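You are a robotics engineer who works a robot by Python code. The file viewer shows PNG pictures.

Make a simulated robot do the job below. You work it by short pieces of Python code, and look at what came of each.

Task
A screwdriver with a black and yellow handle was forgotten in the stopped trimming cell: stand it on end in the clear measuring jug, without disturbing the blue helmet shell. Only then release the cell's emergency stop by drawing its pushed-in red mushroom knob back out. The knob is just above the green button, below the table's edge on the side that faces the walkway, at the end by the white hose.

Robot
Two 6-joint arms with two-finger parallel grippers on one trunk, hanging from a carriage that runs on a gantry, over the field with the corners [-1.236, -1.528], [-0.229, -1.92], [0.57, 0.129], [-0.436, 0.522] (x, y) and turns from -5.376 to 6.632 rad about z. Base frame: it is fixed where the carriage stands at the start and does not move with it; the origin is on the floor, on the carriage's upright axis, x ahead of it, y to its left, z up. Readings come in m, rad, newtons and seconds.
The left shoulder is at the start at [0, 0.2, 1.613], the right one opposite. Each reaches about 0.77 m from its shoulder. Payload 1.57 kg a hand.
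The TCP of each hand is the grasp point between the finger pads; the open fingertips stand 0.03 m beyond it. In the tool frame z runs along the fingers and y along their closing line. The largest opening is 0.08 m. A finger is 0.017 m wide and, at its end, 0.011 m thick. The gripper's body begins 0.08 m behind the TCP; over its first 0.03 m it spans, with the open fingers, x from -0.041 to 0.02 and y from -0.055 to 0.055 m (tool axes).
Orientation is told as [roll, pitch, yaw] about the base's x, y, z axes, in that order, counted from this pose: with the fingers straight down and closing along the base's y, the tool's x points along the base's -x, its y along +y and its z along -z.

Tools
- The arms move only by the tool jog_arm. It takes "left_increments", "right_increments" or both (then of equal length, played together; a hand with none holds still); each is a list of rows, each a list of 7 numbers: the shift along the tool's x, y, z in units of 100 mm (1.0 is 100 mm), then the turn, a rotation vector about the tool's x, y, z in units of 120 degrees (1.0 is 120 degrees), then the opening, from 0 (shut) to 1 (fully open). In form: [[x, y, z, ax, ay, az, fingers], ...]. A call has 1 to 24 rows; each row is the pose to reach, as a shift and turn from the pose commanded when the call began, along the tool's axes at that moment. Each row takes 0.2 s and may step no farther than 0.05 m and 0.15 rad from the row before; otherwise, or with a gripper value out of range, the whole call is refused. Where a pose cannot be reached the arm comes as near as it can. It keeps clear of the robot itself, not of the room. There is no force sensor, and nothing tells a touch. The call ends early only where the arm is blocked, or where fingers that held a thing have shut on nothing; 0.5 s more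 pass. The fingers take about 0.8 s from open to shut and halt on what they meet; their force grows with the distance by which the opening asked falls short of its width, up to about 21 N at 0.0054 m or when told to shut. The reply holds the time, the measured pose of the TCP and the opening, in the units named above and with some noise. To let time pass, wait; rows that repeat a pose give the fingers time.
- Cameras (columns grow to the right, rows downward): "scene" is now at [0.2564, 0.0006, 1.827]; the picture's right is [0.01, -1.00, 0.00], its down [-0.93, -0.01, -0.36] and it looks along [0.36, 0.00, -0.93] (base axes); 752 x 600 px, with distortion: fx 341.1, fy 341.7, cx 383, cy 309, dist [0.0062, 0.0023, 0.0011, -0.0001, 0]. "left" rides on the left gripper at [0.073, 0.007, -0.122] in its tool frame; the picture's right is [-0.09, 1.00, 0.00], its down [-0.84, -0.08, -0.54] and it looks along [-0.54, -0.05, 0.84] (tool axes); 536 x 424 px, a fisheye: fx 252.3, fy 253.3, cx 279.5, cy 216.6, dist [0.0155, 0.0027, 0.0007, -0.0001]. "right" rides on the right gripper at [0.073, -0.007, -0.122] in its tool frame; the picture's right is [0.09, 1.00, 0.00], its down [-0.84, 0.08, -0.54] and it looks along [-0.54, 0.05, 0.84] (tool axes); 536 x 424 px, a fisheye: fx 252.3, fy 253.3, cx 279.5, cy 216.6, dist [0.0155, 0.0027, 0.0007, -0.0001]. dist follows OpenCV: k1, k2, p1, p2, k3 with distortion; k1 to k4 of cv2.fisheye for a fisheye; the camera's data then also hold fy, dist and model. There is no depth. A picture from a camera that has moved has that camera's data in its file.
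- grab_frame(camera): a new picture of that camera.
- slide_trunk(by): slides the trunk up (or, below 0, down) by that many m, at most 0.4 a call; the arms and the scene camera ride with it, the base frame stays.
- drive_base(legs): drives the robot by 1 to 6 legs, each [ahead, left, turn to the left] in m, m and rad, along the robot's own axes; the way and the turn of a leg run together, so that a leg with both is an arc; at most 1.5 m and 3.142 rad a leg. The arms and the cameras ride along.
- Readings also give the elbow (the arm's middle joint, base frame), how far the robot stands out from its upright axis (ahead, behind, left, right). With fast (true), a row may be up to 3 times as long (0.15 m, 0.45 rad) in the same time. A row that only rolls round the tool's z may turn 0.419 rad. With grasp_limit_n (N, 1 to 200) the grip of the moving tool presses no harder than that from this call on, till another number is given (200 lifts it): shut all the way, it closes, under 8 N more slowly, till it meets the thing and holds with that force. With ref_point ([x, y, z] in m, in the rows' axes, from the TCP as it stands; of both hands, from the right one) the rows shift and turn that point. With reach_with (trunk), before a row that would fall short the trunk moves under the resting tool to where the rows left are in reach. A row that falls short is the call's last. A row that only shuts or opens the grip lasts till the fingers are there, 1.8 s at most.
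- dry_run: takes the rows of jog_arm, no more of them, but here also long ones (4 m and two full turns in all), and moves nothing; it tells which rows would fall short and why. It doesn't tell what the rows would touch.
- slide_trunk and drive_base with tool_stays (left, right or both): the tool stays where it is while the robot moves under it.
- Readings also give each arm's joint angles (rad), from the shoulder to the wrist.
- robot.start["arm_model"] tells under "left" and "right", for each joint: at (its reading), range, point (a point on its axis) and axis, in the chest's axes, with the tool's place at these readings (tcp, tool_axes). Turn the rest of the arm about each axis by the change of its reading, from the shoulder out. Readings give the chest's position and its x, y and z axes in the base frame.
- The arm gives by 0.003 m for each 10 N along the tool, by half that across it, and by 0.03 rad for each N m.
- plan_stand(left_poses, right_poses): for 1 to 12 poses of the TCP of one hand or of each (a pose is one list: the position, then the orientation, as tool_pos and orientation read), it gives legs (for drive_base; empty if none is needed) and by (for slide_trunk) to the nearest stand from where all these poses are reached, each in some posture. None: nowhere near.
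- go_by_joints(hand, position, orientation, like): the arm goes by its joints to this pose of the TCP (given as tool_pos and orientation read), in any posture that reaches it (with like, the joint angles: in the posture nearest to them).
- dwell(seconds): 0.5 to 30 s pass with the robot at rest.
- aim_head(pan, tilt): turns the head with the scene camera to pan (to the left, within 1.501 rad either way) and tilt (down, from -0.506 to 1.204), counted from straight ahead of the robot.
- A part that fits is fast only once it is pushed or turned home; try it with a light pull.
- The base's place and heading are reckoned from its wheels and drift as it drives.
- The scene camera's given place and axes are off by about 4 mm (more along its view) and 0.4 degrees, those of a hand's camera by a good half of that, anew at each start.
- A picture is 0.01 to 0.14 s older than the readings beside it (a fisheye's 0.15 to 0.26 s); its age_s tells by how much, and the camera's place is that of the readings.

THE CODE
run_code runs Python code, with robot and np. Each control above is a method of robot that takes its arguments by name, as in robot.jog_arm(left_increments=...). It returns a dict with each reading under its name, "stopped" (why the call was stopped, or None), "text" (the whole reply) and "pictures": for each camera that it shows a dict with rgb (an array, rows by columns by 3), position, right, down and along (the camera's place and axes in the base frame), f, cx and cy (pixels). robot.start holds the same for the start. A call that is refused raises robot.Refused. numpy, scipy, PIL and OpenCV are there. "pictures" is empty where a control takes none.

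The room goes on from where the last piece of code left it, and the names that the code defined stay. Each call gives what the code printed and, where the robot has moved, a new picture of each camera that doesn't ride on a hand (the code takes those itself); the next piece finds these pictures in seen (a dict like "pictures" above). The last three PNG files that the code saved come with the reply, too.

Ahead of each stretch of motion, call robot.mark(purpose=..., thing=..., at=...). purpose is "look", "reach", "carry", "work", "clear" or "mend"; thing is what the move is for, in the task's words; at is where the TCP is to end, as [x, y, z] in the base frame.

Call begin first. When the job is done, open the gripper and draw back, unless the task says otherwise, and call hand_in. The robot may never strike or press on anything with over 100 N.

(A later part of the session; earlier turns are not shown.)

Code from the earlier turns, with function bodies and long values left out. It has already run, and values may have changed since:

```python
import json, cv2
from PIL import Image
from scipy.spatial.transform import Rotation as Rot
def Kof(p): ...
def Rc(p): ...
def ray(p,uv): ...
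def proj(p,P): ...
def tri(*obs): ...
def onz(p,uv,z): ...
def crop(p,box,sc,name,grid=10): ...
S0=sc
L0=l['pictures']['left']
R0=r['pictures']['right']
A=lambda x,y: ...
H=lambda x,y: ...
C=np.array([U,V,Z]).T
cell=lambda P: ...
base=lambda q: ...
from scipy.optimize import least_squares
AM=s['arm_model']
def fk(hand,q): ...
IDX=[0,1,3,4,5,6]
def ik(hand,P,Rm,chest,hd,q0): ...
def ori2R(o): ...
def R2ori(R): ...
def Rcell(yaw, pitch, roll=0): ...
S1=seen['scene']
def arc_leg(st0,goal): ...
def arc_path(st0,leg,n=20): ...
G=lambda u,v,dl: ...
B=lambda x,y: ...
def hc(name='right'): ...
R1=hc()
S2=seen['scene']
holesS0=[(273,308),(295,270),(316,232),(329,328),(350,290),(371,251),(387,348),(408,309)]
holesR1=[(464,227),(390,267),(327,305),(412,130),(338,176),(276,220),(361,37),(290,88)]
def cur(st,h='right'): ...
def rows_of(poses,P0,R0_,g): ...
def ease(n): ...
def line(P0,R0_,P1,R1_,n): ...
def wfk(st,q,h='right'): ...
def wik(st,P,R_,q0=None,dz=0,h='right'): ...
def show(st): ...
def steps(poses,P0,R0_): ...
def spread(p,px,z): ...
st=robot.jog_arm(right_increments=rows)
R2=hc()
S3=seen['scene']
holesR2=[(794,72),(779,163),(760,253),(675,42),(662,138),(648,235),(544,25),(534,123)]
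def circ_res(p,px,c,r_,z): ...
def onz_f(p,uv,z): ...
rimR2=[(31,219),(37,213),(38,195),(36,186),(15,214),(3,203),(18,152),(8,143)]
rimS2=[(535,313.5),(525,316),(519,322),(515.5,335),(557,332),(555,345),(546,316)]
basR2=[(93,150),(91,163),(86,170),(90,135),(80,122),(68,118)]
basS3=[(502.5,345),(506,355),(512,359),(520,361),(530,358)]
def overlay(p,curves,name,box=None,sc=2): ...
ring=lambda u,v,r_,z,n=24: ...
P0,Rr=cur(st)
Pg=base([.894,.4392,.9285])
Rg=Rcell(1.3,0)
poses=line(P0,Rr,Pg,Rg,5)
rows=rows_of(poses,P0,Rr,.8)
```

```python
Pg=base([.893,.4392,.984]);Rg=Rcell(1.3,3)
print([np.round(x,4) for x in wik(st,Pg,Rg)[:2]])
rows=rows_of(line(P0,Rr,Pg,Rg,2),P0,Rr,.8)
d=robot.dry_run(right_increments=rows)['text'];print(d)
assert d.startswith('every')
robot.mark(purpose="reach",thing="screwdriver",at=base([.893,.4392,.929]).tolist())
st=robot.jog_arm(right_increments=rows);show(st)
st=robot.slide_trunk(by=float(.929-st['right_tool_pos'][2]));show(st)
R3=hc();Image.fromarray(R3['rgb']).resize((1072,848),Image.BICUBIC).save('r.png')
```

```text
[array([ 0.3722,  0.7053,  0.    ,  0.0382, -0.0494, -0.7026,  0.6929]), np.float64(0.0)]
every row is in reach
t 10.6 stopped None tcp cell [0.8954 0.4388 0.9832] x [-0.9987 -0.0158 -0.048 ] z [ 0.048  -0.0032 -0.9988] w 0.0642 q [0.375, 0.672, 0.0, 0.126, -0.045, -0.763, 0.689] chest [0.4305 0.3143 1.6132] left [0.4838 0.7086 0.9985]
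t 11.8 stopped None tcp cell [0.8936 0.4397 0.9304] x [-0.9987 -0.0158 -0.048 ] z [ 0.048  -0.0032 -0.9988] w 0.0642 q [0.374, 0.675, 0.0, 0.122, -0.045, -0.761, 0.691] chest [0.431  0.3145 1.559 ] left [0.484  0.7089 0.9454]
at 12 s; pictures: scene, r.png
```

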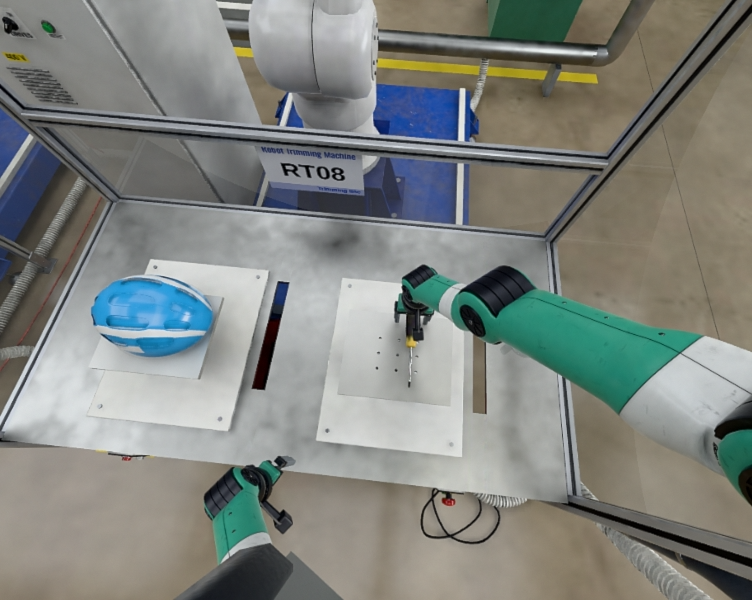

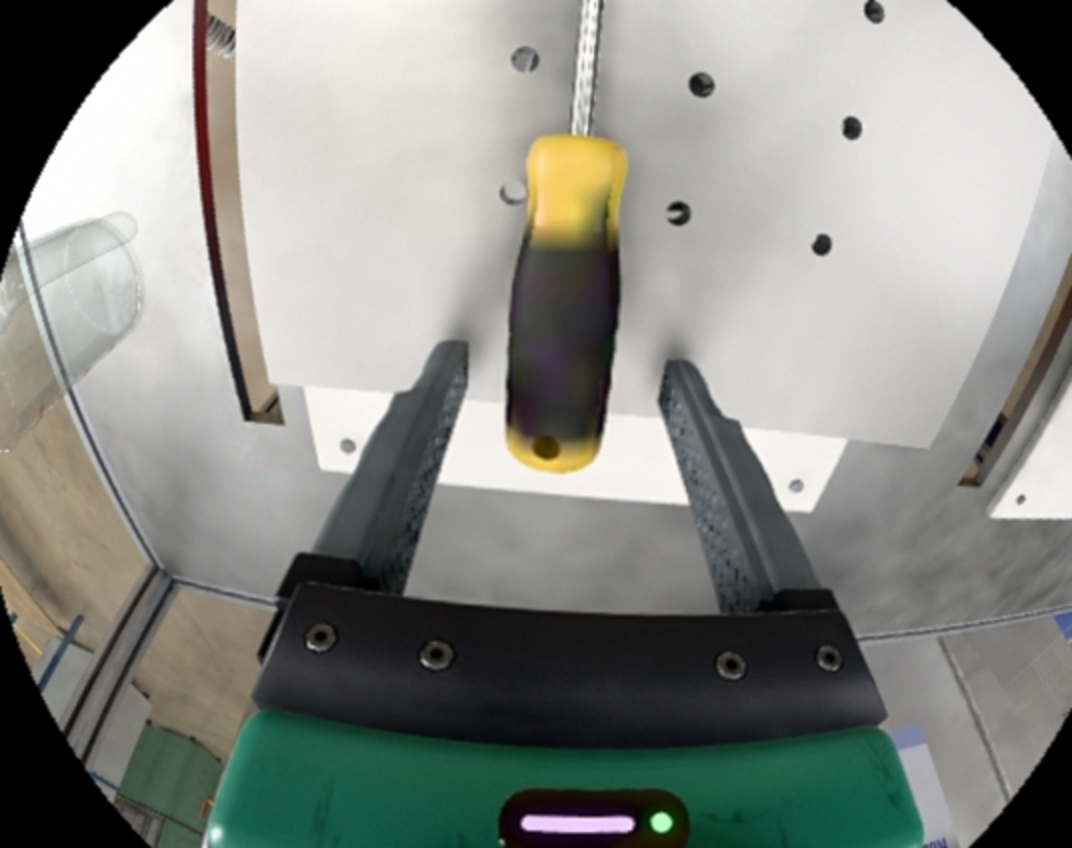

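```python
st=robot.jog_arm(right_increments=[[0,0,0,0,0,0,0]]);show(st)
stG=st
R4=hc();Image.fromarray(R4['rgb']).resize((1072,848),Image.BICUBIC).save('r.png')
```

```text
t 13.0 stopped None tcp cell [0.8936 0.4396 0.9302] x [-0.9987 -0.0158 -0.049 ] z [ 0.049  -0.0012 -0.9988] w 0.0326 q [0.375, 0.66, 0.0, 0.15, -0.045, -0.775, 0.691] chest [0.431  0.3145 1.5592] left [0.4839 0.7086 0.9451]
at 13 s; pictures: scene, r.png
```

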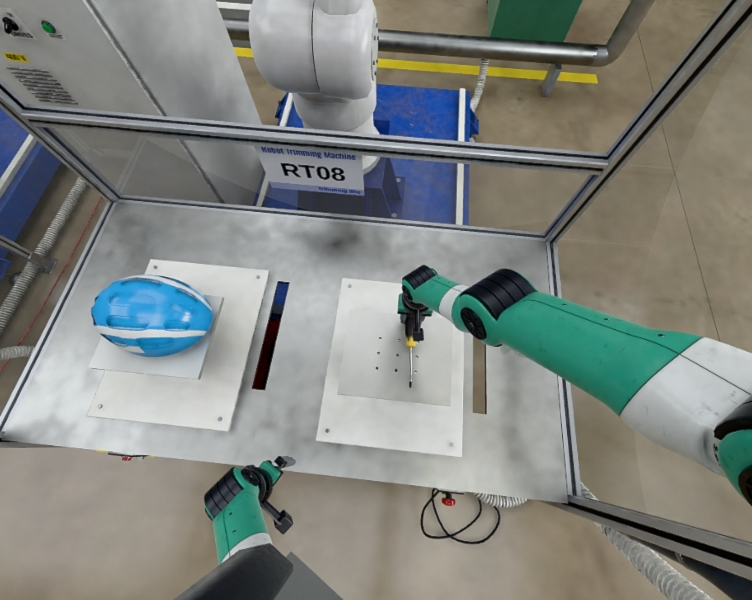

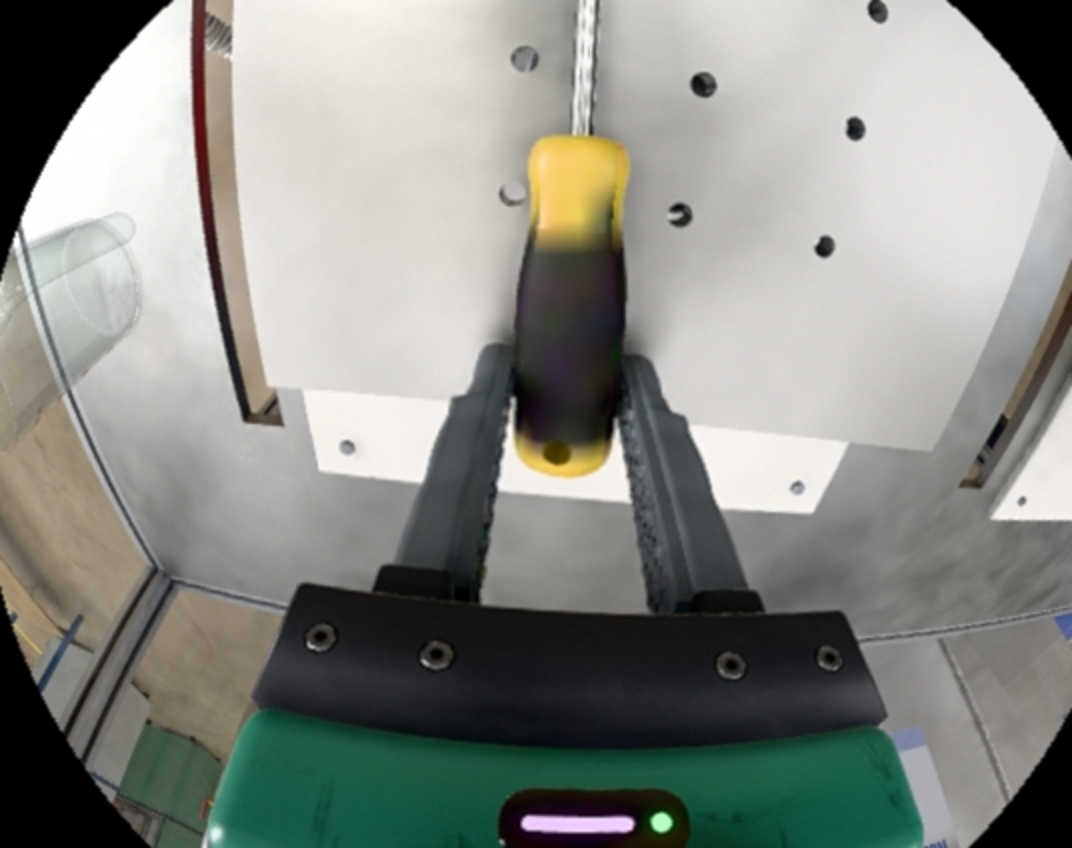

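```python
S4=seen['scene']
def blob(p,uv,rad):
    g=cv2.GaussianBlur(cv2.cvtColor(p['rgb'],cv2.COLOR_RGB2GRAY).astype(np.float32),(0,0),.7)
    x,y=uv
    for _ in range(3):
        xi,yi=int(round(x)),int(round(y));x0,y0=max(xi-rad,0),max(yi-rad,0);w=g[y0:yi+rad+1,x0:xi+rad+1]
        d=np.median(np.r_[w[0],w[-1],w[:,0],w[:,-1]])-w;d=np.clip(d-.25*d.max(),0,.3*d.max())
        Y,X=np.mgrid[y0:y0+w.shape[0],x0:x0+w.shape[1]];x,y=(d*X).sum()/d.sum(),(d*Y).sum()/d.sum()
    return (x,y) if np.hypot(x-uv[0],y-uv[1])<2 else uv
D=lambda x,y:(300+x/4-.5,270+y/4-.5); E=lambda x,y:(380+x/6-.5,270+y/6-.5)
views={'S0':(S0,'s',0),'S1':(S1,'s',0),'L0':(L0,'l',0),'R0':(R0,'r',0),'S2':(S2,'s',1),'S3':(S3,'s',1),'R1':(R1,'r',1),'R2':(R2,'r',1),'R3':(R3,'r',1)}
obs=[]
def ob(n,v,uv,rad=0): obs.append((n,v,blob(views[v][0],uv,rad) if rad else uv))
hS1=[(369,336),(395,285),(420,236),(433,351),(457,298),(481,249),(499,367),(521,313)]
for i in range(8):
    ob(f'h{i}','S0',A(*holesS0[i]),3);ob(f'h{i}','S1',B(*hS1[i]),3);ob(f'h{i}','R1',H(*holesR1[i]));ob(f'h{i}','R2',H(*holesR2[i]))
for i,a in((1,(852,127)),(2,(821,244)),(4,(701,85)),(5,(678,213)),(7,(525,59))): ob(f'h{i}','R3',H(*a))
for i,a in((3,(92,626)),(4,(100,538)),(5,(108,452)),(7,(208,549))): ob(f'h{i}','S3',E(*a),3)
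for n,lst in {'FL':[('S0',A(90,493)),('S1',B(122,627)),('S2',D(120,645)),('R0',(447.3,309.2)),('R1',H(770,266))],
 'FR':[('S0',A(454,631)),('S2',D(591,699)),('L0',H(497,563)),('R0',H(724,563))],
 'BL':[('S0',A(309,117)),('S1',B(417,100)),('S2',D(205,92)),('R1',H(298,467)),('R2',H(775,475)),('R3',H(796,486))],
 'BR':[('S0',A(638,226)),('S1',B(762,169)),('S2',D(609,131)),('R1',H(100,163)),('R3',H(348,445))],
 '2FR':[('S0',(196,244)),('S1',(119,540)),('S2',(227,419)),('L0',(463.8,308.7)),('R0',(486.8,321.4))],
 '2FL':[('S0',(117,214)),('S1',(25,514)),('S2',(114,407)),('L0',(512,310.3)),('R0',(513.5,329))],
 '2BR':[('S0',(259,156)),('S1',B(139,45)),('S2',(264,284)),('R2',H(993,487)),('R3',H(1021,498))]}.items():
    for v,uv in lst: ob(n,v,uv,4)
# table-level points: top corners of the slot
for n,lst in {'sBR':[('S0',A(738,271)),('S1',B(869,199)),('S2',D(724,150)),('R2',H(277,423)),('R3',H(245,421))],
 'sBL':[('S0',A(697,257)),('S1',B(826,193)),('S2',D(677,146)),('R2',H(314,427)),('R3',H(285,425))],
 'tcorner':[('L0',H(216,396)),('R0',H(491,340)),('S2',D(1031,921))],
 'knob':[('S0',A(413,841)),('L0',H(520,369)),('R0',H(761,383)),('S2',D(581,916))]}.items():
    for v,uv in lst: ob(n,v,uv)
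def corr(p,m,od=None,e=None):
    R_=Rc(p);pos=np.array(p['position'])+R_@m[:3];R_=R_@Rot.from_rotvec(m[3:]).as_matrix()
    if e is not None: pos=pos+e[:3];R_=R_@Rot.from_rotvec(e[3:]).as_matrix()
    if od is not None:
        Rz=Rot.from_euler('z',od[2]).as_matrix();pos=Rz@pos+[od[0],od[1],0];R_=Rz@R_
    q=dict(p);q.update(position=pos,right=R_[:,0],down=R_[:,1],along=R_[:,2]);return q
def bundle(ref=1):
    names=sorted({o[0] for o in obs});vn=list(views);sts=sorted({v[2] for v in views.values()}-{ref})
    X0=np.array([tri(*[(views[v][0],uv) for n,v,uv in obs if n==k])[0] for k in names])
    ns=len(sts)*3;nv=len(vn)*6
    def unpack(x):
        M=dict(zip('slr',x[:18].reshape(3,6)));od=dict(zip(sts,x[18:18+ns].reshape(-1,3)));e=x[18+ns:18+ns+nv].reshape(-1,6);X=x[18+ns+nv:].reshape(-1,3)
        return M,od,e,X,{v:corr(views[v][0],M[views[v][1]],od.get(views[v][2]),e[i]) for i,v in enumerate(vn)}
    byv={v:([names.index(n) for n,w,uv in obs if w==v],np.array([uv for n,w,uv in obs if w==v])) for v in vn}
    def f(x):
        M,od,e,X,cams=unpack(x);r_=[((proj(cams[v],X[byv[v][0]])-byv[v][1])/.4).ravel() for v in vn]
        r_+=[M['s']/([.003,.003,.005]+[.005]*3),M['l']/([.002]*3+[.003]*3),M['r']/([.002]*3+[.003]*3),(e/([.0007]*3+[.001]*3)).ravel()]+[o/[.01,.01,.01] for o in od.values()]
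        return np.concatenate(r_)
    r_=least_squares(f,np.r_[np.zeros(18+ns+nv),X0.ravel()],loss='soft_l1',f_scale=2,x_scale=.003,max_nfev=15)
    M,od,e,X,cams=unpack(r_.x);print('rms',np.sqrt((r_.fun**2).mean()),{k:v.round(4) for k,v in M.items()},od)
    return M,od,dict(zip(names,X)),cams
M,od,XP,cams=bundle()
for k,v in XP.items(): print(k,cell(v))
```

```text
rms 0.5772327955374904 {'s': array([ 0.0062,  0.004 , -0.0009,  0.0013,  0.0041, -0.0039]), 'l': array([ 0.0013, -0.0004, -0.0027, -0.0003,  0.0006,  0.0011]), 'r': array([-0.0009,  0.0008,  0.0005,  0.0007, -0.0025, -0.0031])} {0: array([-0.0004009 , -0.00026114, -0.00017441])}
2BR [1.0406 0.9409 0.773 ]
2FL [0.599  1.2836 0.7714]
2FR [0.5996 0.9423 0.7705]
BL [1.0408 0.6398 0.7729]
BR [1.0406 0.2991 0.7739]
FL [0.5988 0.639  0.7721]
FR [0.5996 0.2984 0.7726]
h0 [0.7603 0.5192 0.894 ]
h1 [0.8001 0.519  0.8954]
h2 [0.8404 0.519  0.8947]
h3 [0.7601 0.4689 0.8947]
h4 [0.8004 0.4688 0.8949]
h5 [0.8405 0.4688 0.8949]
h6 [0.7604 0.4192 0.8967]
h7 [0.8005 0.4189 0.8958]
knob [0.4476 0.2777 0.6454]
sBL [1.0394 0.2385 0.7593]
sBR [1.0411 0.1986 0.7571]
tcorner [ 0.4902 -0.009   0.7583]
at 13 s; pictures: none, as the robot has not moved
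```

```python
rimS0=[(443.8,232),(446,224),(452,218),(462,215.5),(447,239),(453,244.5),(461,247.5),(468,249)]
rimS1=[(409.7,475),(412,465),(419,458.5),(428,456.3),(412,483),(418,488),(426,492),(435,492.5),(443,491)]
rimS2=[(534,313.2),(525,316),(519,321.5),(515.5,334),(520,345),(530,351.5),(542,315)]
basS0=[(440.5,252),(442,259),(447,264),(455,266.3),(463,264),(467.5,258)]
basS1=[(410.3,501),(413,509),(419,514),(428,516.2),(436,513),(440.5,507)]
rr=least_squares(lambda x:sum([circ_res(cams[v],px,x[:2],x[2],x[3]) for v,px in(('R2',rimR2),('S2',rimS2),('S0',rimS0),('S1',rimS1))],[]),[.91,.09,.05,.9]);print('rim',rr.x.round(4),np.round(rr.fun,3))
rb=least_squares(lambda x:sum([circ_res(cams[v],px,x[:2],x[2],x[3]) for v,px in(('R2',basR2),('S3',basS3),('S0',basS0),('S1',basS1))],[]),[.91,.09,.05,.76]);print('base',rb.x.round(4),np.round(rb.fun,3))
cS=lambda p:corr(p,M['s']);cR=lambda p:corr(p,M['r'])
t=tri((cams['S0'],(336.3,244.7)),(cams['R1'],H(460,12)),(cams['S3'],(407.1,390.3)));print('tip',cell(t[0]),t[1])
t=tri((cams['R1'],H(260,143)),(cams['R2'],H(574,183)),(cams['R3'],H(582,137)));print('collar',cell(t[0]),t[1])
jug=[(ring(*rr.x),(255,0,0)),(ring(*rb.x),(0,0,255))]
overlay(cams['R2'],jug,'a.png',(0,90,140,240),6);overlay(cams['R3'],jug,'b.png',(0,90,140,240),6)
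crop(S4,(380,300,440,400),10,'c.png')
```

```text
rim [0.9154 0.0782 0.0603 0.9023] [-0.001 -0.     0.     0.    -0.002  0.001 -0.001 -0.001  0.001 -0.001
 -0.002  0.002  0.003 -0.     0.     0.002  0.     0.     0.001  0.001
  0.    -0.     0.005 -0.    -0.001 -0.001  0.001  0.001 -0.003 -0.003
 -0.003  0.001]
base [0.9167 0.0797 0.0499 0.7598] [-0.    -0.     0.001  0.001  0.     0.    -0.001  0.002 -0.001 -0.001
  0.001 -0.001 -0.001 -0.    -0.    -0.    -0.     0.     0.001  0.
 -0.    -0.001  0.   ]
tip [0.7182 0.4329 0.9012] [0.0003, 0.0005, 0.0007]
collar [0.8216 0.4362 0.9066] [0.0008, 0.0004, 0.0006]
at 13 s; pictures: a.png, b.png, c.png
```

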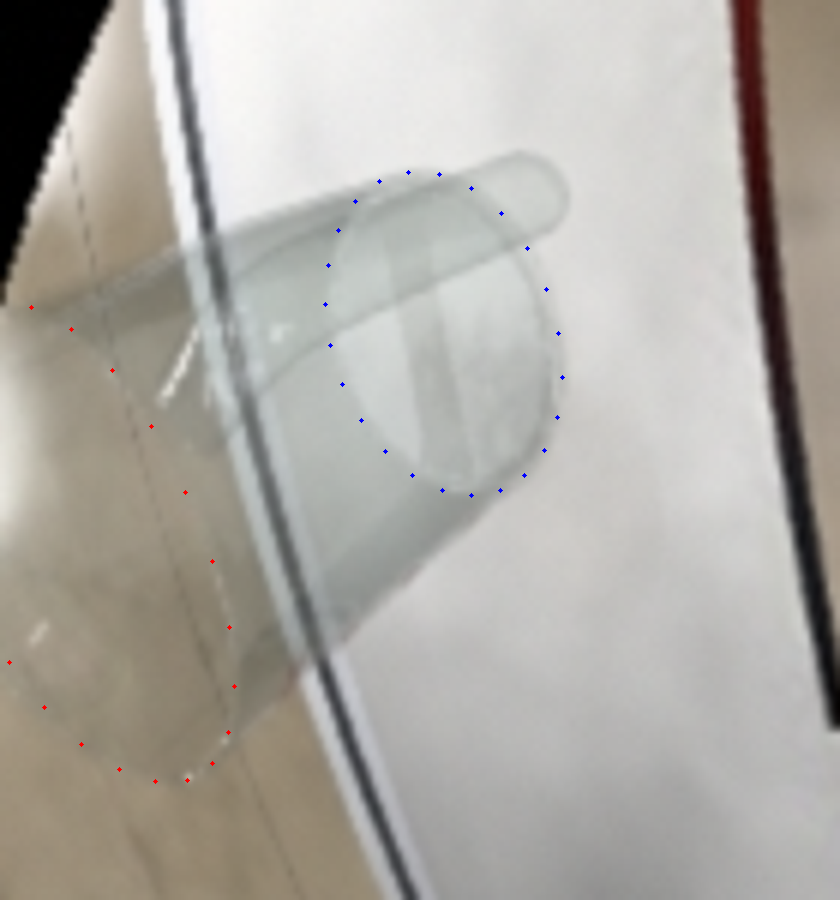

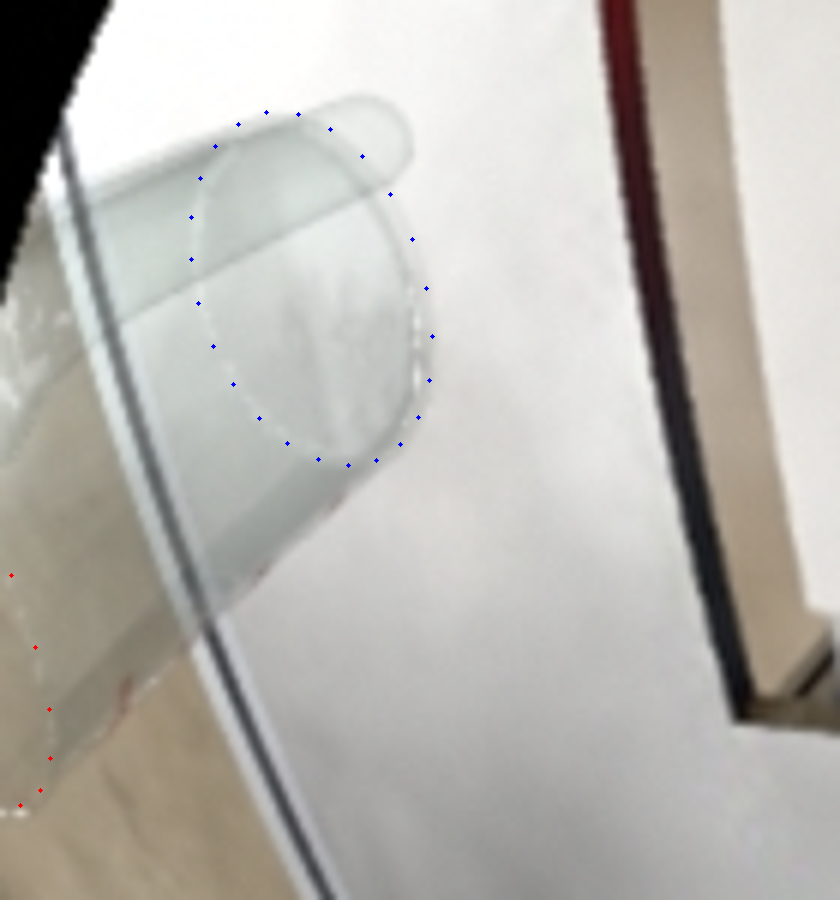

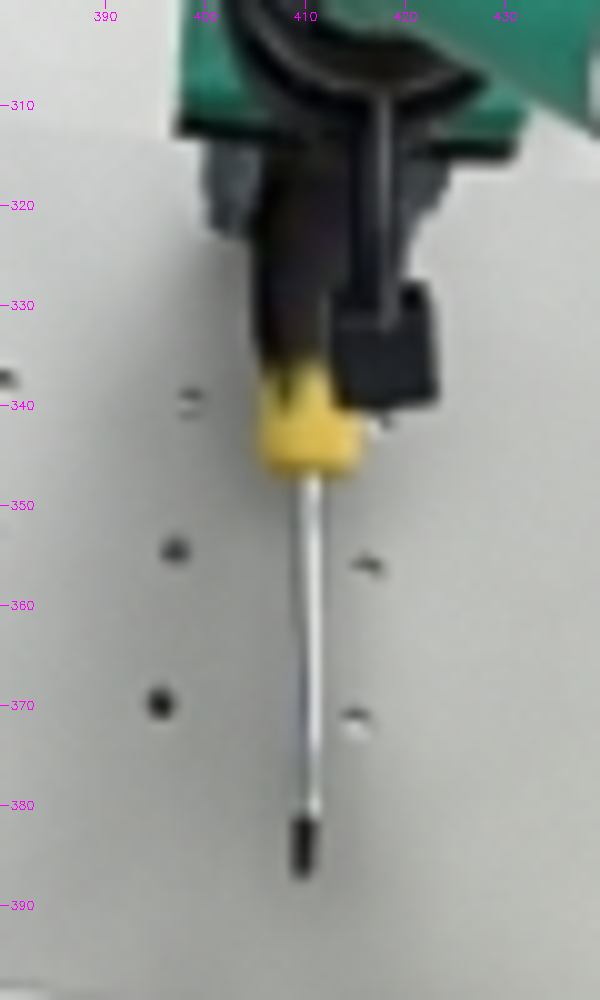

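```python
PG,RG=cur(stG)
tipW=onz(cS(S4),(409.7,387.2),.901);print(cell(tipW))
tipT=RG.T@(tipW-PG);gripT=np.array([0,0,.0197]);axT=(tipT-gripT)/np.linalg.norm(tipT-gripT);print(tipT,axT)
def Rplace(yaw,lean):
    # hand orientation with the screwdriver's own axis leaning 'lean' deg away along yaw
    fix=Rot.align_vectors([[1,0,0]],[axT])[0].as_matrix()
    return Rcell(yaw,90-lean)@fix
q0=np.array(st['right_joint angles'])
for yaw in(-10,-15,-20):
    Rp=Rplace(yaw,12);Pp=base([.913,.080,.93])-Rp@tipT
    q1,e,pts=wik(st,Pp,Rp,q0=[1.4,-.4,0,1.3,0,.5,0],dz=.045);print(yaw,q1.round(2),round(e,4),cell(pts[3]),cell(pts[5]))
    for t in np.linspace(0,1,11):
        P,R_=wfk(st,q0+(q1-q0)*t);P=P+[0,0,.045];print('   tcp',cell(P),'tip',cell(P+R_@tipT))
```

```text
[0.7191 0.4294 0.901 ]
[ 0.17578535 -0.0073637   0.02062948] [ 0.99910981 -0.04185299  0.00528285]
-10 [ 1.79 -0.23  0.    1.28 -1.15  0.61  0.98] 0.0 [0.5764 0.2408 1.3018] [0.7136 0.1151 1.1543]
   tcp [0.8952 0.4396 0.9744] tip [0.7208 0.4292 0.9455]
   tcp [0.949  0.3951 0.965 ] tip [0.782  0.4009 0.9065]
   tcp [0.9911 0.3447 0.9641] tip [0.8372 0.3641 0.8785]
   tcp [1.02   0.2916 0.9704] tip [0.8837 0.3209 0.8612]
   tcp [1.0355 0.2392 0.9829] tip [0.9194 0.2742 0.8538]
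   tcp [1.0381 0.1907 1.0002] tip [0.9432 0.2272 0.8551]
   tcp [1.0294 0.1488 1.0206] tip [0.9552 0.183  0.8634]
   tcp [1.0116 0.1156 1.0426] tip [0.9563 0.1443 0.8768]
   tcp [0.9873 0.0925 1.065 ] tip [0.9482 0.1135 0.8935]
   tcp [0.9592 0.0798 1.0866] tip [0.933  0.0919 0.9118]
   tcp [0.9301 0.077  1.1063] tip [0.913 0.08  0.93 ]
-15 [ 1.68 -0.26  0.    1.29 -0.9   0.47  0.8 ] 0.0 [0.5679 0.2419 1.3028] [0.7174 0.1324 1.1543]
   tcp [0.8952 0.4396 0.9744] tip [0.7208 0.4292 0.9455]
   tcp [0.9418 0.3993 0.9635] tip [0.7735 0.4036 0.9085]
   tcp [0.9788 0.3535 0.9599] tip [0.8214 0.3708 0.8805]
   tcp [1.0049 0.3048 0.9631] tip [0.8625 0.3324 0.8615]
   tcp [1.0199 0.2557 0.9724] tip [0.8952 0.2901 0.8514]
   tcp [1.0239 0.2088 0.987 ] tip [0.9188 0.2464 0.8494]
   tcp [1.0178 0.1666 1.006 ] tip [0.933  0.2035 0.8549]
   tcp [1.0033 0.131  1.0283] tip [0.9383 0.1637 0.8669]
   tcp [0.9823 0.1035 1.0532] tip [0.9356 0.1289 0.8842]
   tcp [0.957  0.0849 1.0794] tip [0.9266 0.1007 0.9056]
   tcp [0.9297 0.0755 1.1063] tip [0.913 0.08  0.93 ]
-20 [ 1.56 -0.27  0.    1.3  -0.46  0.36  0.44] 0.0 [0.5613 0.2392 1.3035] [0.7227 0.1492 1.1543]
   tcp [0.8952 0.4396 0.9744] tip [0.7208 0.4292 0.9455]
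   tcp [0.9336 0.4065 0.9623] tip [0.7639 0.4087 0.9115]
   tcp [0.9651 0.3681 0.9565] tip [0.8039 0.3822 0.8844]
   tcp [0.9887 0.326  0.9569] tip [0.8396 0.3505 0.8644]
   tcp [1.0037 0.2818 0.9633] tip [0.87   0.3143 0.8518]
   tcp [1.0099 0.2375 0.9754] tip [0.8941 0.275  0.8467]
   tcp [1.0074 0.1949 0.9929] tip [0.9115 0.2339 0.8492]
   tcp [0.9969 0.1559 1.0153] tip [0.9218 0.1924 0.8591]
   tcp [0.9795 0.1219 1.042 ] tip [0.9251 0.1519 0.8761]
   tcp [0.9564 0.0943 1.0726] tip [0.922  0.114  0.8999]
   tcp [0.9293 0.0741 1.1063] tip [0.913 0.08  0.93 ]
at 13 s; pictures: none, as the robot has not moved
```

```python
DZ=.045
Rp=Rplace(-20,12);Pp=base([.913,.080,.93])-Rp@tipT
q1,e,pts=wik(st,Pp,Rp,q0=[1.4,-.4,0,1.3,0,.5,0],dz=DZ)
rg=np.array(AM['right']['range'])
def bez(x,ts):
    c=np.zeros((3,7));c[:,IDX]=x.reshape(3,6);Pts=[q0,*c,q1];from math import comb
    return np.array([sum(comb(4,k)*t**k*(1-t)**(4-k)*Pts[k] for k in range(5)) for t in ts])
ts=np.linspace(0,1,21)
def cost(x):
    Q=bez(x,ts);PR=[wfk(st,q) for q in Q];P=np.array([p[0] for p in PR])+[0,0,DZ];T=P+np.array([p[1]@tipT for p in PR])
    return np.r_[np.diff(Q,axis=0).ravel()*.5,np.diff(Q,2,axis=0).ravel()*2,np.diff(P,axis=0).ravel()*4,np.clip(.928-T[:,2],0,None)*60,
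      np.clip(rg[:,0]+.05-Q,0,None)[:,IDX].ravel()*10,Q[:,4]*np.exp(-(Q[:,5]/.15)**2)*1.0]
x0=np.array([(q0+(q1-q0)*t)[IDX] for t in(.25,.5,.75)]).ravel()
ro=least_squares(cost,x0,max_nfev=40)
Q=bez(ro.x,ease(16))
for q in Q:
    P,R_=wfk(st,q);P=P+[0,0,DZ];print(q.round(2),'tcp',cell(P),'tip',cell(P+R_@tipT))
P0,Rr=cur(st);poses=[wfk(st,q) for q in Q];print(steps(poses,P0,Rr))
print(robot.dry_run(right_increments=rows_of(poses,P0,Rr,0))['text'])
```

```text
[ 0.43  0.61  0.    0.23 -0.   -0.78  0.73] tcp [0.908  0.4311 0.9712] tip [0.734  0.4436 0.9405]
[ 0.5   0.56  0.    0.34  0.05 -0.77  0.77] tcp [0.9227 0.4196 0.968 ] tip [0.753  0.4585 0.9357]
[ 0.57  0.48  0.    0.46  0.1  -0.75  0.81] tcp [0.938  0.4048 0.9657] tip [0.7771 0.4707 0.9317]
[ 0.65  0.4   0.    0.59  0.14 -0.72  0.85] tcp [0.9526 0.3864 0.9654] tip [0.8048 0.4771 0.9292]
[ 0.72  0.3   0.    0.73  0.18 -0.66  0.89] tcp [0.9654 0.3638 0.968 ] tip [0.8338 0.4754 0.9281]
[ 0.8   0.21  0.    0.86  0.2  -0.58  0.91] tcp [0.9757 0.3368 0.9742] tip [0.862  0.4645 0.928 ]
[ 0.87  0.11  0.    0.97  0.2  -0.49  0.91] tcp [0.9827 0.3056 0.9844] tip [0.8875 0.4441 0.9283]
[ 0.94  0.02  0.    1.07  0.17 -0.37  0.9 ] tcp [0.9858 0.2712 0.9987] tip [0.9091 0.4147 0.9287]
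[ 1.02 -0.06  0.    1.15  0.13 -0.24  0.87] tcp [0.9848 0.2356 1.0165] tip [0.9259 0.3778 0.9287]
[ 1.09 -0.12  0.    1.21  0.07 -0.1   0.83] tcp [0.9798 0.2013 1.0364] tip [0.9375 0.3353 0.9285]
[ 1.17 -0.18  0.    1.25 -0.02  0.02  0.77] tcp [0.9718 0.1707 1.0566] tip [0.9436 0.2894 0.9282]
[ 1.25 -0.22  0.    1.28 -0.11  0.14  0.7 ] tcp [0.9622 0.1447 1.0746] tip [0.9445 0.2425 0.928 ]
[ 1.34 -0.25  0.    1.29 -0.21  0.23  0.63] tcp [0.9524 0.123  1.0889] tip [0.941  0.1962 0.928 ]
[ 1.42 -0.26  0.    1.3  -0.3   0.29  0.56] tcp [0.9434 0.1045 1.0985] tip [0.9337 0.1524 0.9282]
[ 1.5  -0.27  0.    1.3  -0.39  0.33  0.5 ] tcp [0.9357 0.0882 1.104 ] tip [0.9238 0.1129 0.9289]
[ 1.56 -0.27  0.    1.3  -0.46  0.36  0.44] tcp [0.9293 0.0741 1.1063] tip [0.913 0.08  0.93 ]
(np.float64(0.03996669435590197), 0.16981454651547803)
every row is in reach
at 13 s; pictures: scene
```

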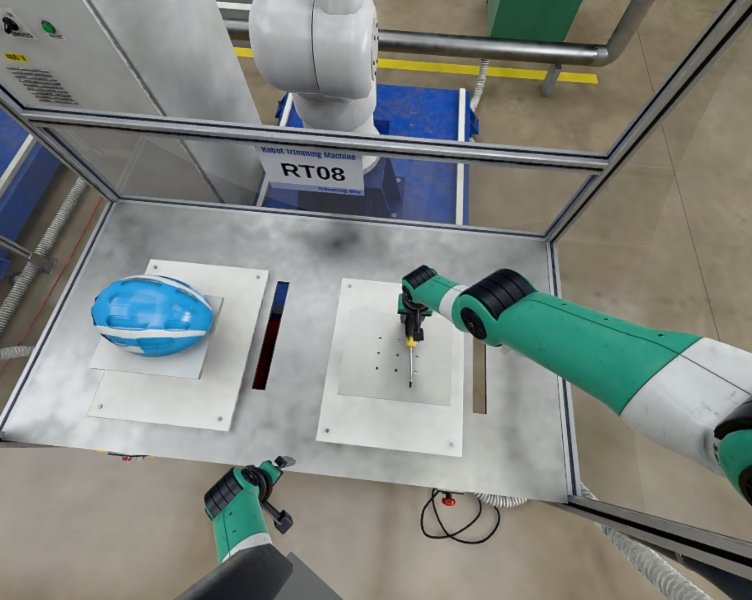

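```python
robot.mark(purpose="carry",thing="screwdriver",at=base([.94,.07,.94]).tolist())
st=robot.slide_trunk(by=.05);show(st)
R5=hc();Image.fromarray(R5['rgb']).resize((1072,848),Image.BICUBIC).save('r.png')
```

```text
t 14.3 stopped None tcp cell [0.8939 0.4399 0.9784] x [-0.9987 -0.0158 -0.049 ] z [ 0.049  -0.0032 -0.9988] w 0.0326 q [0.374, 0.67, 0.0, 0.126, -0.047, -0.761, 0.691] chest [0.43   0.3151 1.6086] left [0.4842 0.7082 0.9936]
at 14 s; pictures: scene, r.png
```

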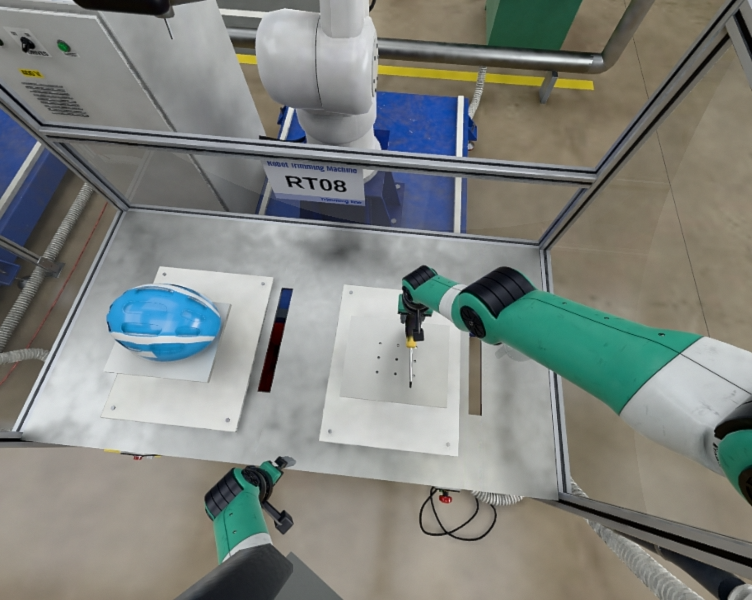

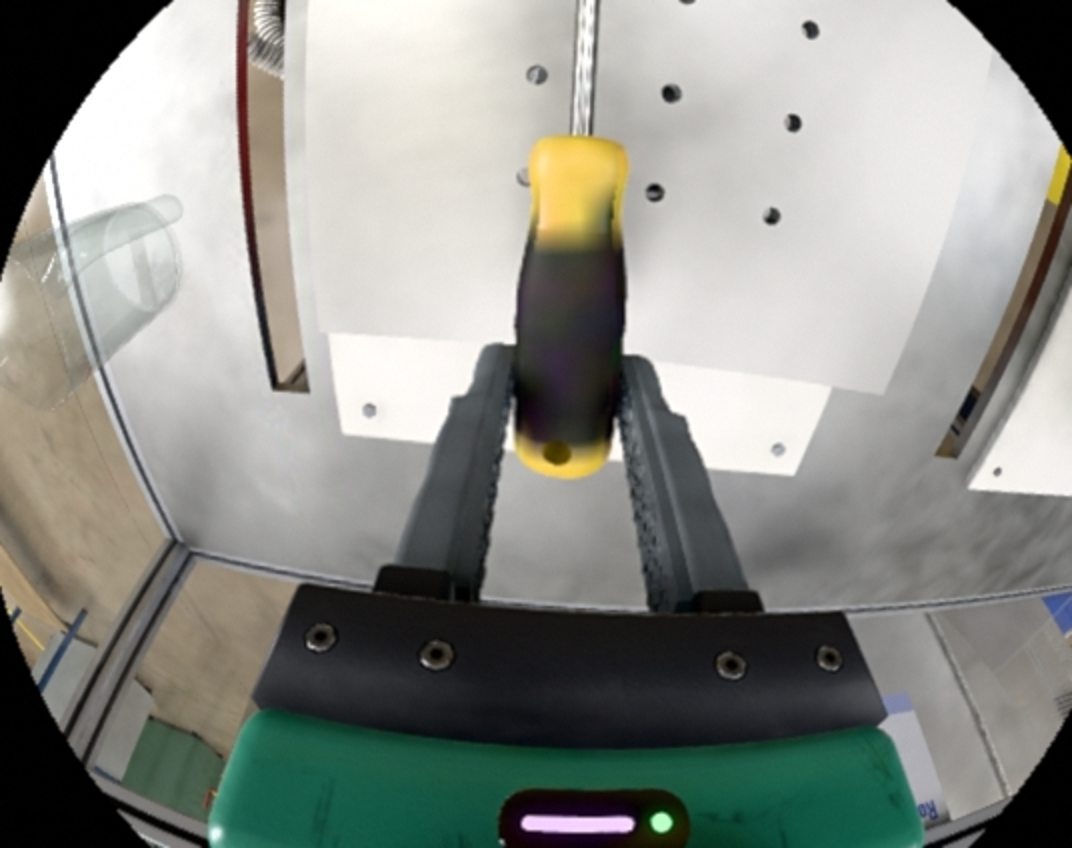

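```python
P0,Rr=cur(st);poses=[wfk(st,q) for q in bez(ro.x,ease(20))];print(steps(poses,P0,Rr))
rows=rows_of(poses,P0,Rr,0)
d=robot.dry_run(right_increments=rows)['text'];print(d);assert d.startswith('every')
st=robot.jog_arm(right_increments=rows);show(st)
P0,Rr=cur(st);print('tip',cell(P0+Rr@tipT))
R6=hc();overlay(cR(R6),jug,'r.png')
S6=hc('scene');overlay(cS(S6),jug+[([P0+Rr@tipT],(0,255,0))],'a.png',(460,220,660,400),5)
```

```text
(np.float64(0.032189086962896823), 0.13584493202821368)
right hand would fall short: row 5, 6, 7, 8, 9, 10, 11, 12, 13, 14, 15, 16, 17, 18, 19, 20 (row 5: joint 3 at its end (1 is at the shoulder); short by 0.016 m and 0.122 rad; another posture of the arm reaches the last pose; with reach_with the robot looks for a place from which the rows are in reach)
Traceback (most recent call last):
  File "code22", line 4, in <module>
    d=robot.dry_run(right_increments=rows)['text'];print(d);assert d.startswith('every')
                                                                   ~~~~~~~~~~~~^^^^^^^^^
AssertionError
at 14 s; pictures: scene
```

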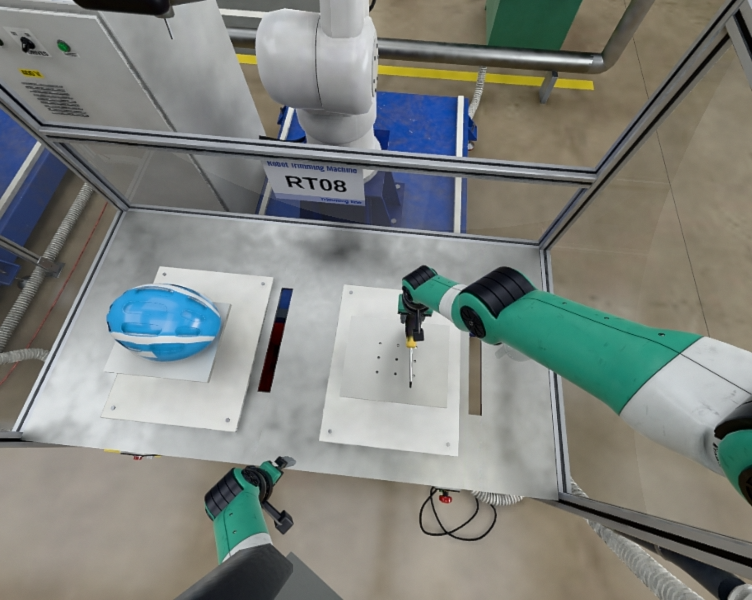

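```python
for j in np.arange(.03,.35,.04):
    pts=fk('right',[0,0,0,j,0,0,0])[2];print(round(j,2),np.linalg.norm(pts[5]-pts[1]).round(5))
sh=wik(st,P0,Rr)[2];outw=(sh[5]-sh[1])/np.linalg.norm(sh[5]-sh[1])
def variant(n,ex,tsq=None):
    poses=[wfk(st,q) for q in bez(ro.x,ease(n) if tsq is None else tsq)]
    poses[0]=(poses[0][0]+outw*ex,poses[0][1]);return poses
for n in(19,20,22):
    for ex in(-.002,0,.001,.002,.003):
        poses=variant(n,ex);print(n,ex,np.round(steps(poses,P0,Rr),3),robot.dry_run(right_increments=rows_of(poses,P0,Rr,0))['text'][:60])
```

```text
0.03 0.53895
0.07 0.54002
0.11 0.54088
0.15 0.54152
0.19 0.54196
0.23 0.54218
0.27 0.54218
0.31 0.54197
19 -0.002 [0.034 0.143] right hand would fall short: row 5, 6, 7, 8, 9, 10, 11, 12, 
19 0 [0.034 0.143] right hand would fall short: row 5, 6, 7, 8, 9, 10, 11, 12, 
19 0.001 [0.034 0.143] every row is in reach
19 0.002 [0.034 0.143] every row is in reach
19 0.003 [0.034 0.143] right hand would fall short: row 1 (row 1: the arm is stretc
20 -0.002 [0.032 0.136] right hand would fall short: row 5, 6, 7, 8, 9, 10, 11, 12, 
20 0 [0.032 0.136] right hand would fall short: row 5, 6, 7, 8, 9, 10, 11, 12, 
20 0.001 [0.032 0.136] every row is in reach
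20 0.002 [0.032 0.136] every row is in reach
20 0.003 [0.032 0.136] right hand would fall short: row 1 (row 1: the arm is stretc
22 -0.002 [0.029 0.124] right hand would fall short: row 5, 6, 7, 8, 9, 10, 11, 12, 
22 0 [0.029 0.124] right hand would fall short: row 5, 6, 7, 8, 9, 10, 11, 12, 
22 0.001 [0.029 0.124] every row is in reach
22 0.002 [0.029 0.124] every row is in reach
22 0.003 [0.029 0.124] right hand would fall short: row 1 (row 1: the arm is stretc
at 14 s; pictures: scene
```

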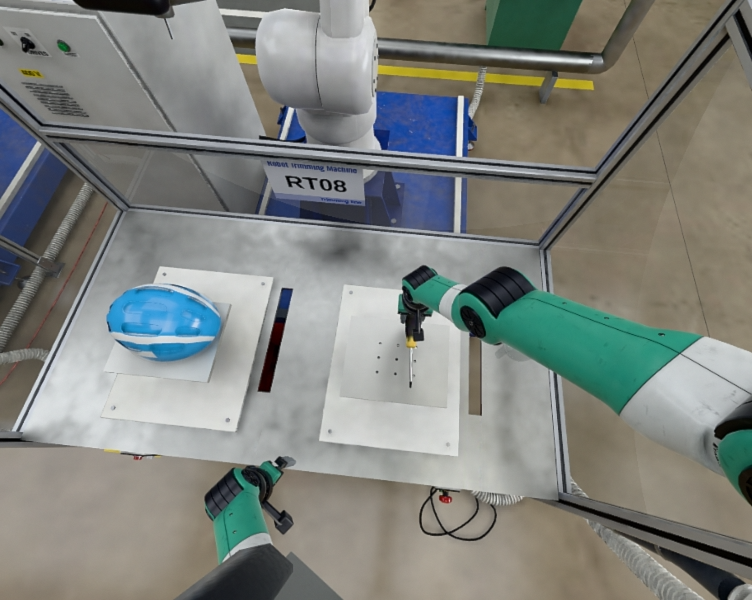

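```python
poses=variant(20,.0015);rows=rows_of(poses,P0,Rr,0)
d=robot.dry_run(right_increments=rows)['text'];print(d);assert d.startswith('every')
st=robot.jog_arm(right_increments=rows);show(st)
P0,Rr=cur(st);print('tip',cell(P0+Rr@tipT))
R6=hc();overlay(cR(R6),jug,'r.png')
S6=hc('scene');overlay(cS(S6),jug+[([P0+Rr@tipT],(0,255,0))],'a.png',(460,220,660,400),5)
```

```text
every row is in reach
t 18.9 stopped None tcp cell [0.9295 0.0759 1.1113] x [-0.184   0.1133 -0.9764] z [ 0.921  -0.3272 -0.2115] w 0.0326 q [1.56, -0.267, 0.0, 1.304, -0.489, 0.358, 0.471] chest [0.43   0.3151 1.6086] left [0.4843 0.7085 0.9938]
tip [0.9136 0.0821 0.935 ]
at 19 s; pictures: scene, r.png, a.png
```

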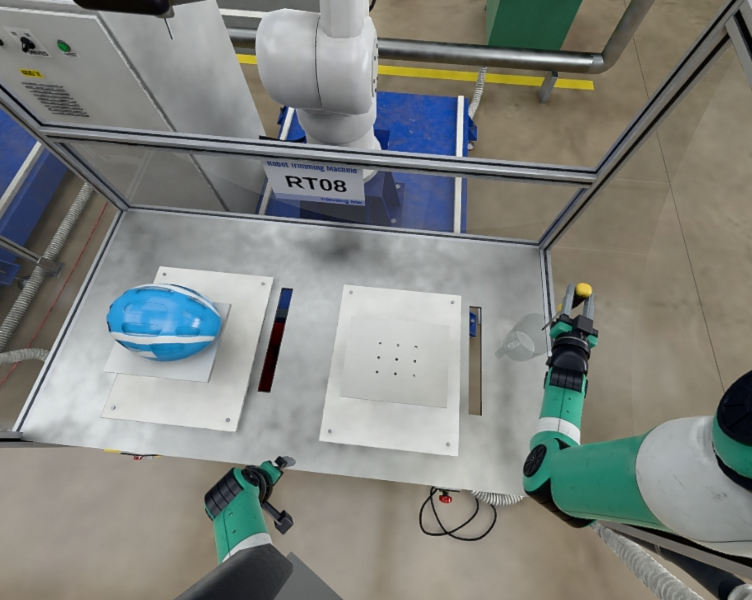

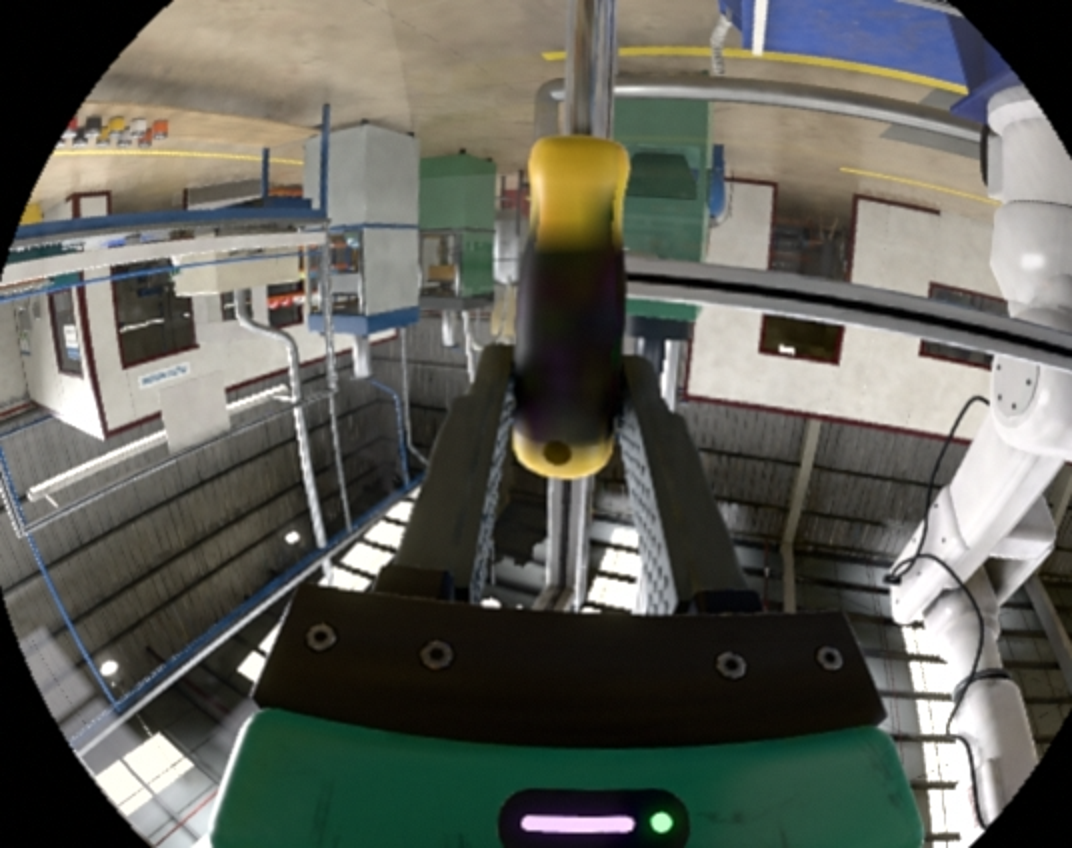

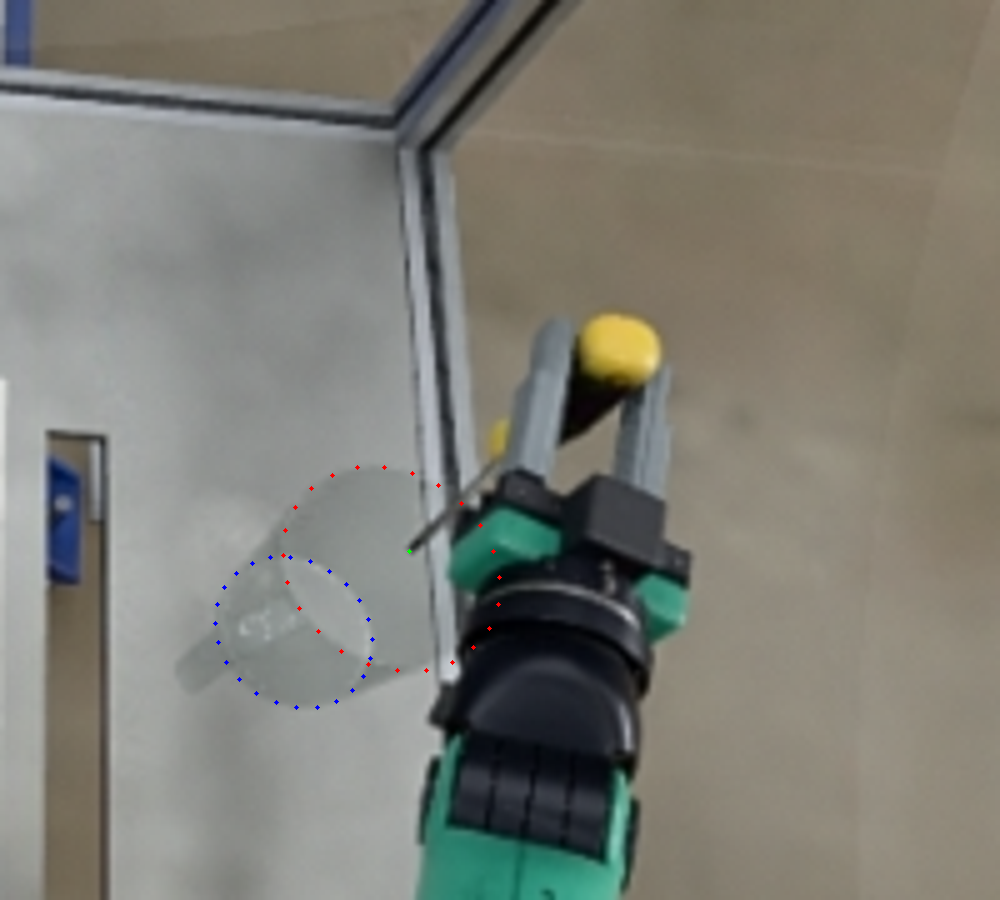

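```python
st=robot.slide_trunk(by=-.15);show(st)
P0,Rr=cur(st);print('tip',cell(P0+Rr@tipT))
R7=hc();overlay(cR(R7),jug,'r.png')
S7=hc('scene');overlay(cS(S7),jug+[([P0+Rr@tipT],(0,255,0))],'a.png',(490,260,620,380),8)
```

```text
t 21.3 stopped None tcp cell [0.9306 0.0747 0.9633] x [-0.1831  0.1148 -0.9764] z [ 0.9208 -0.328  -0.2112] w 0.0326 q [1.56, -0.271, 0.0, 1.311, -0.492, 0.354, 0.476] chest [0.4296 0.3141 1.4592] left [0.4841 0.7103 0.8452]
tip [0.9148 0.0812 0.787 ]
at 21 s; pictures: scene, r.png, a.png
```

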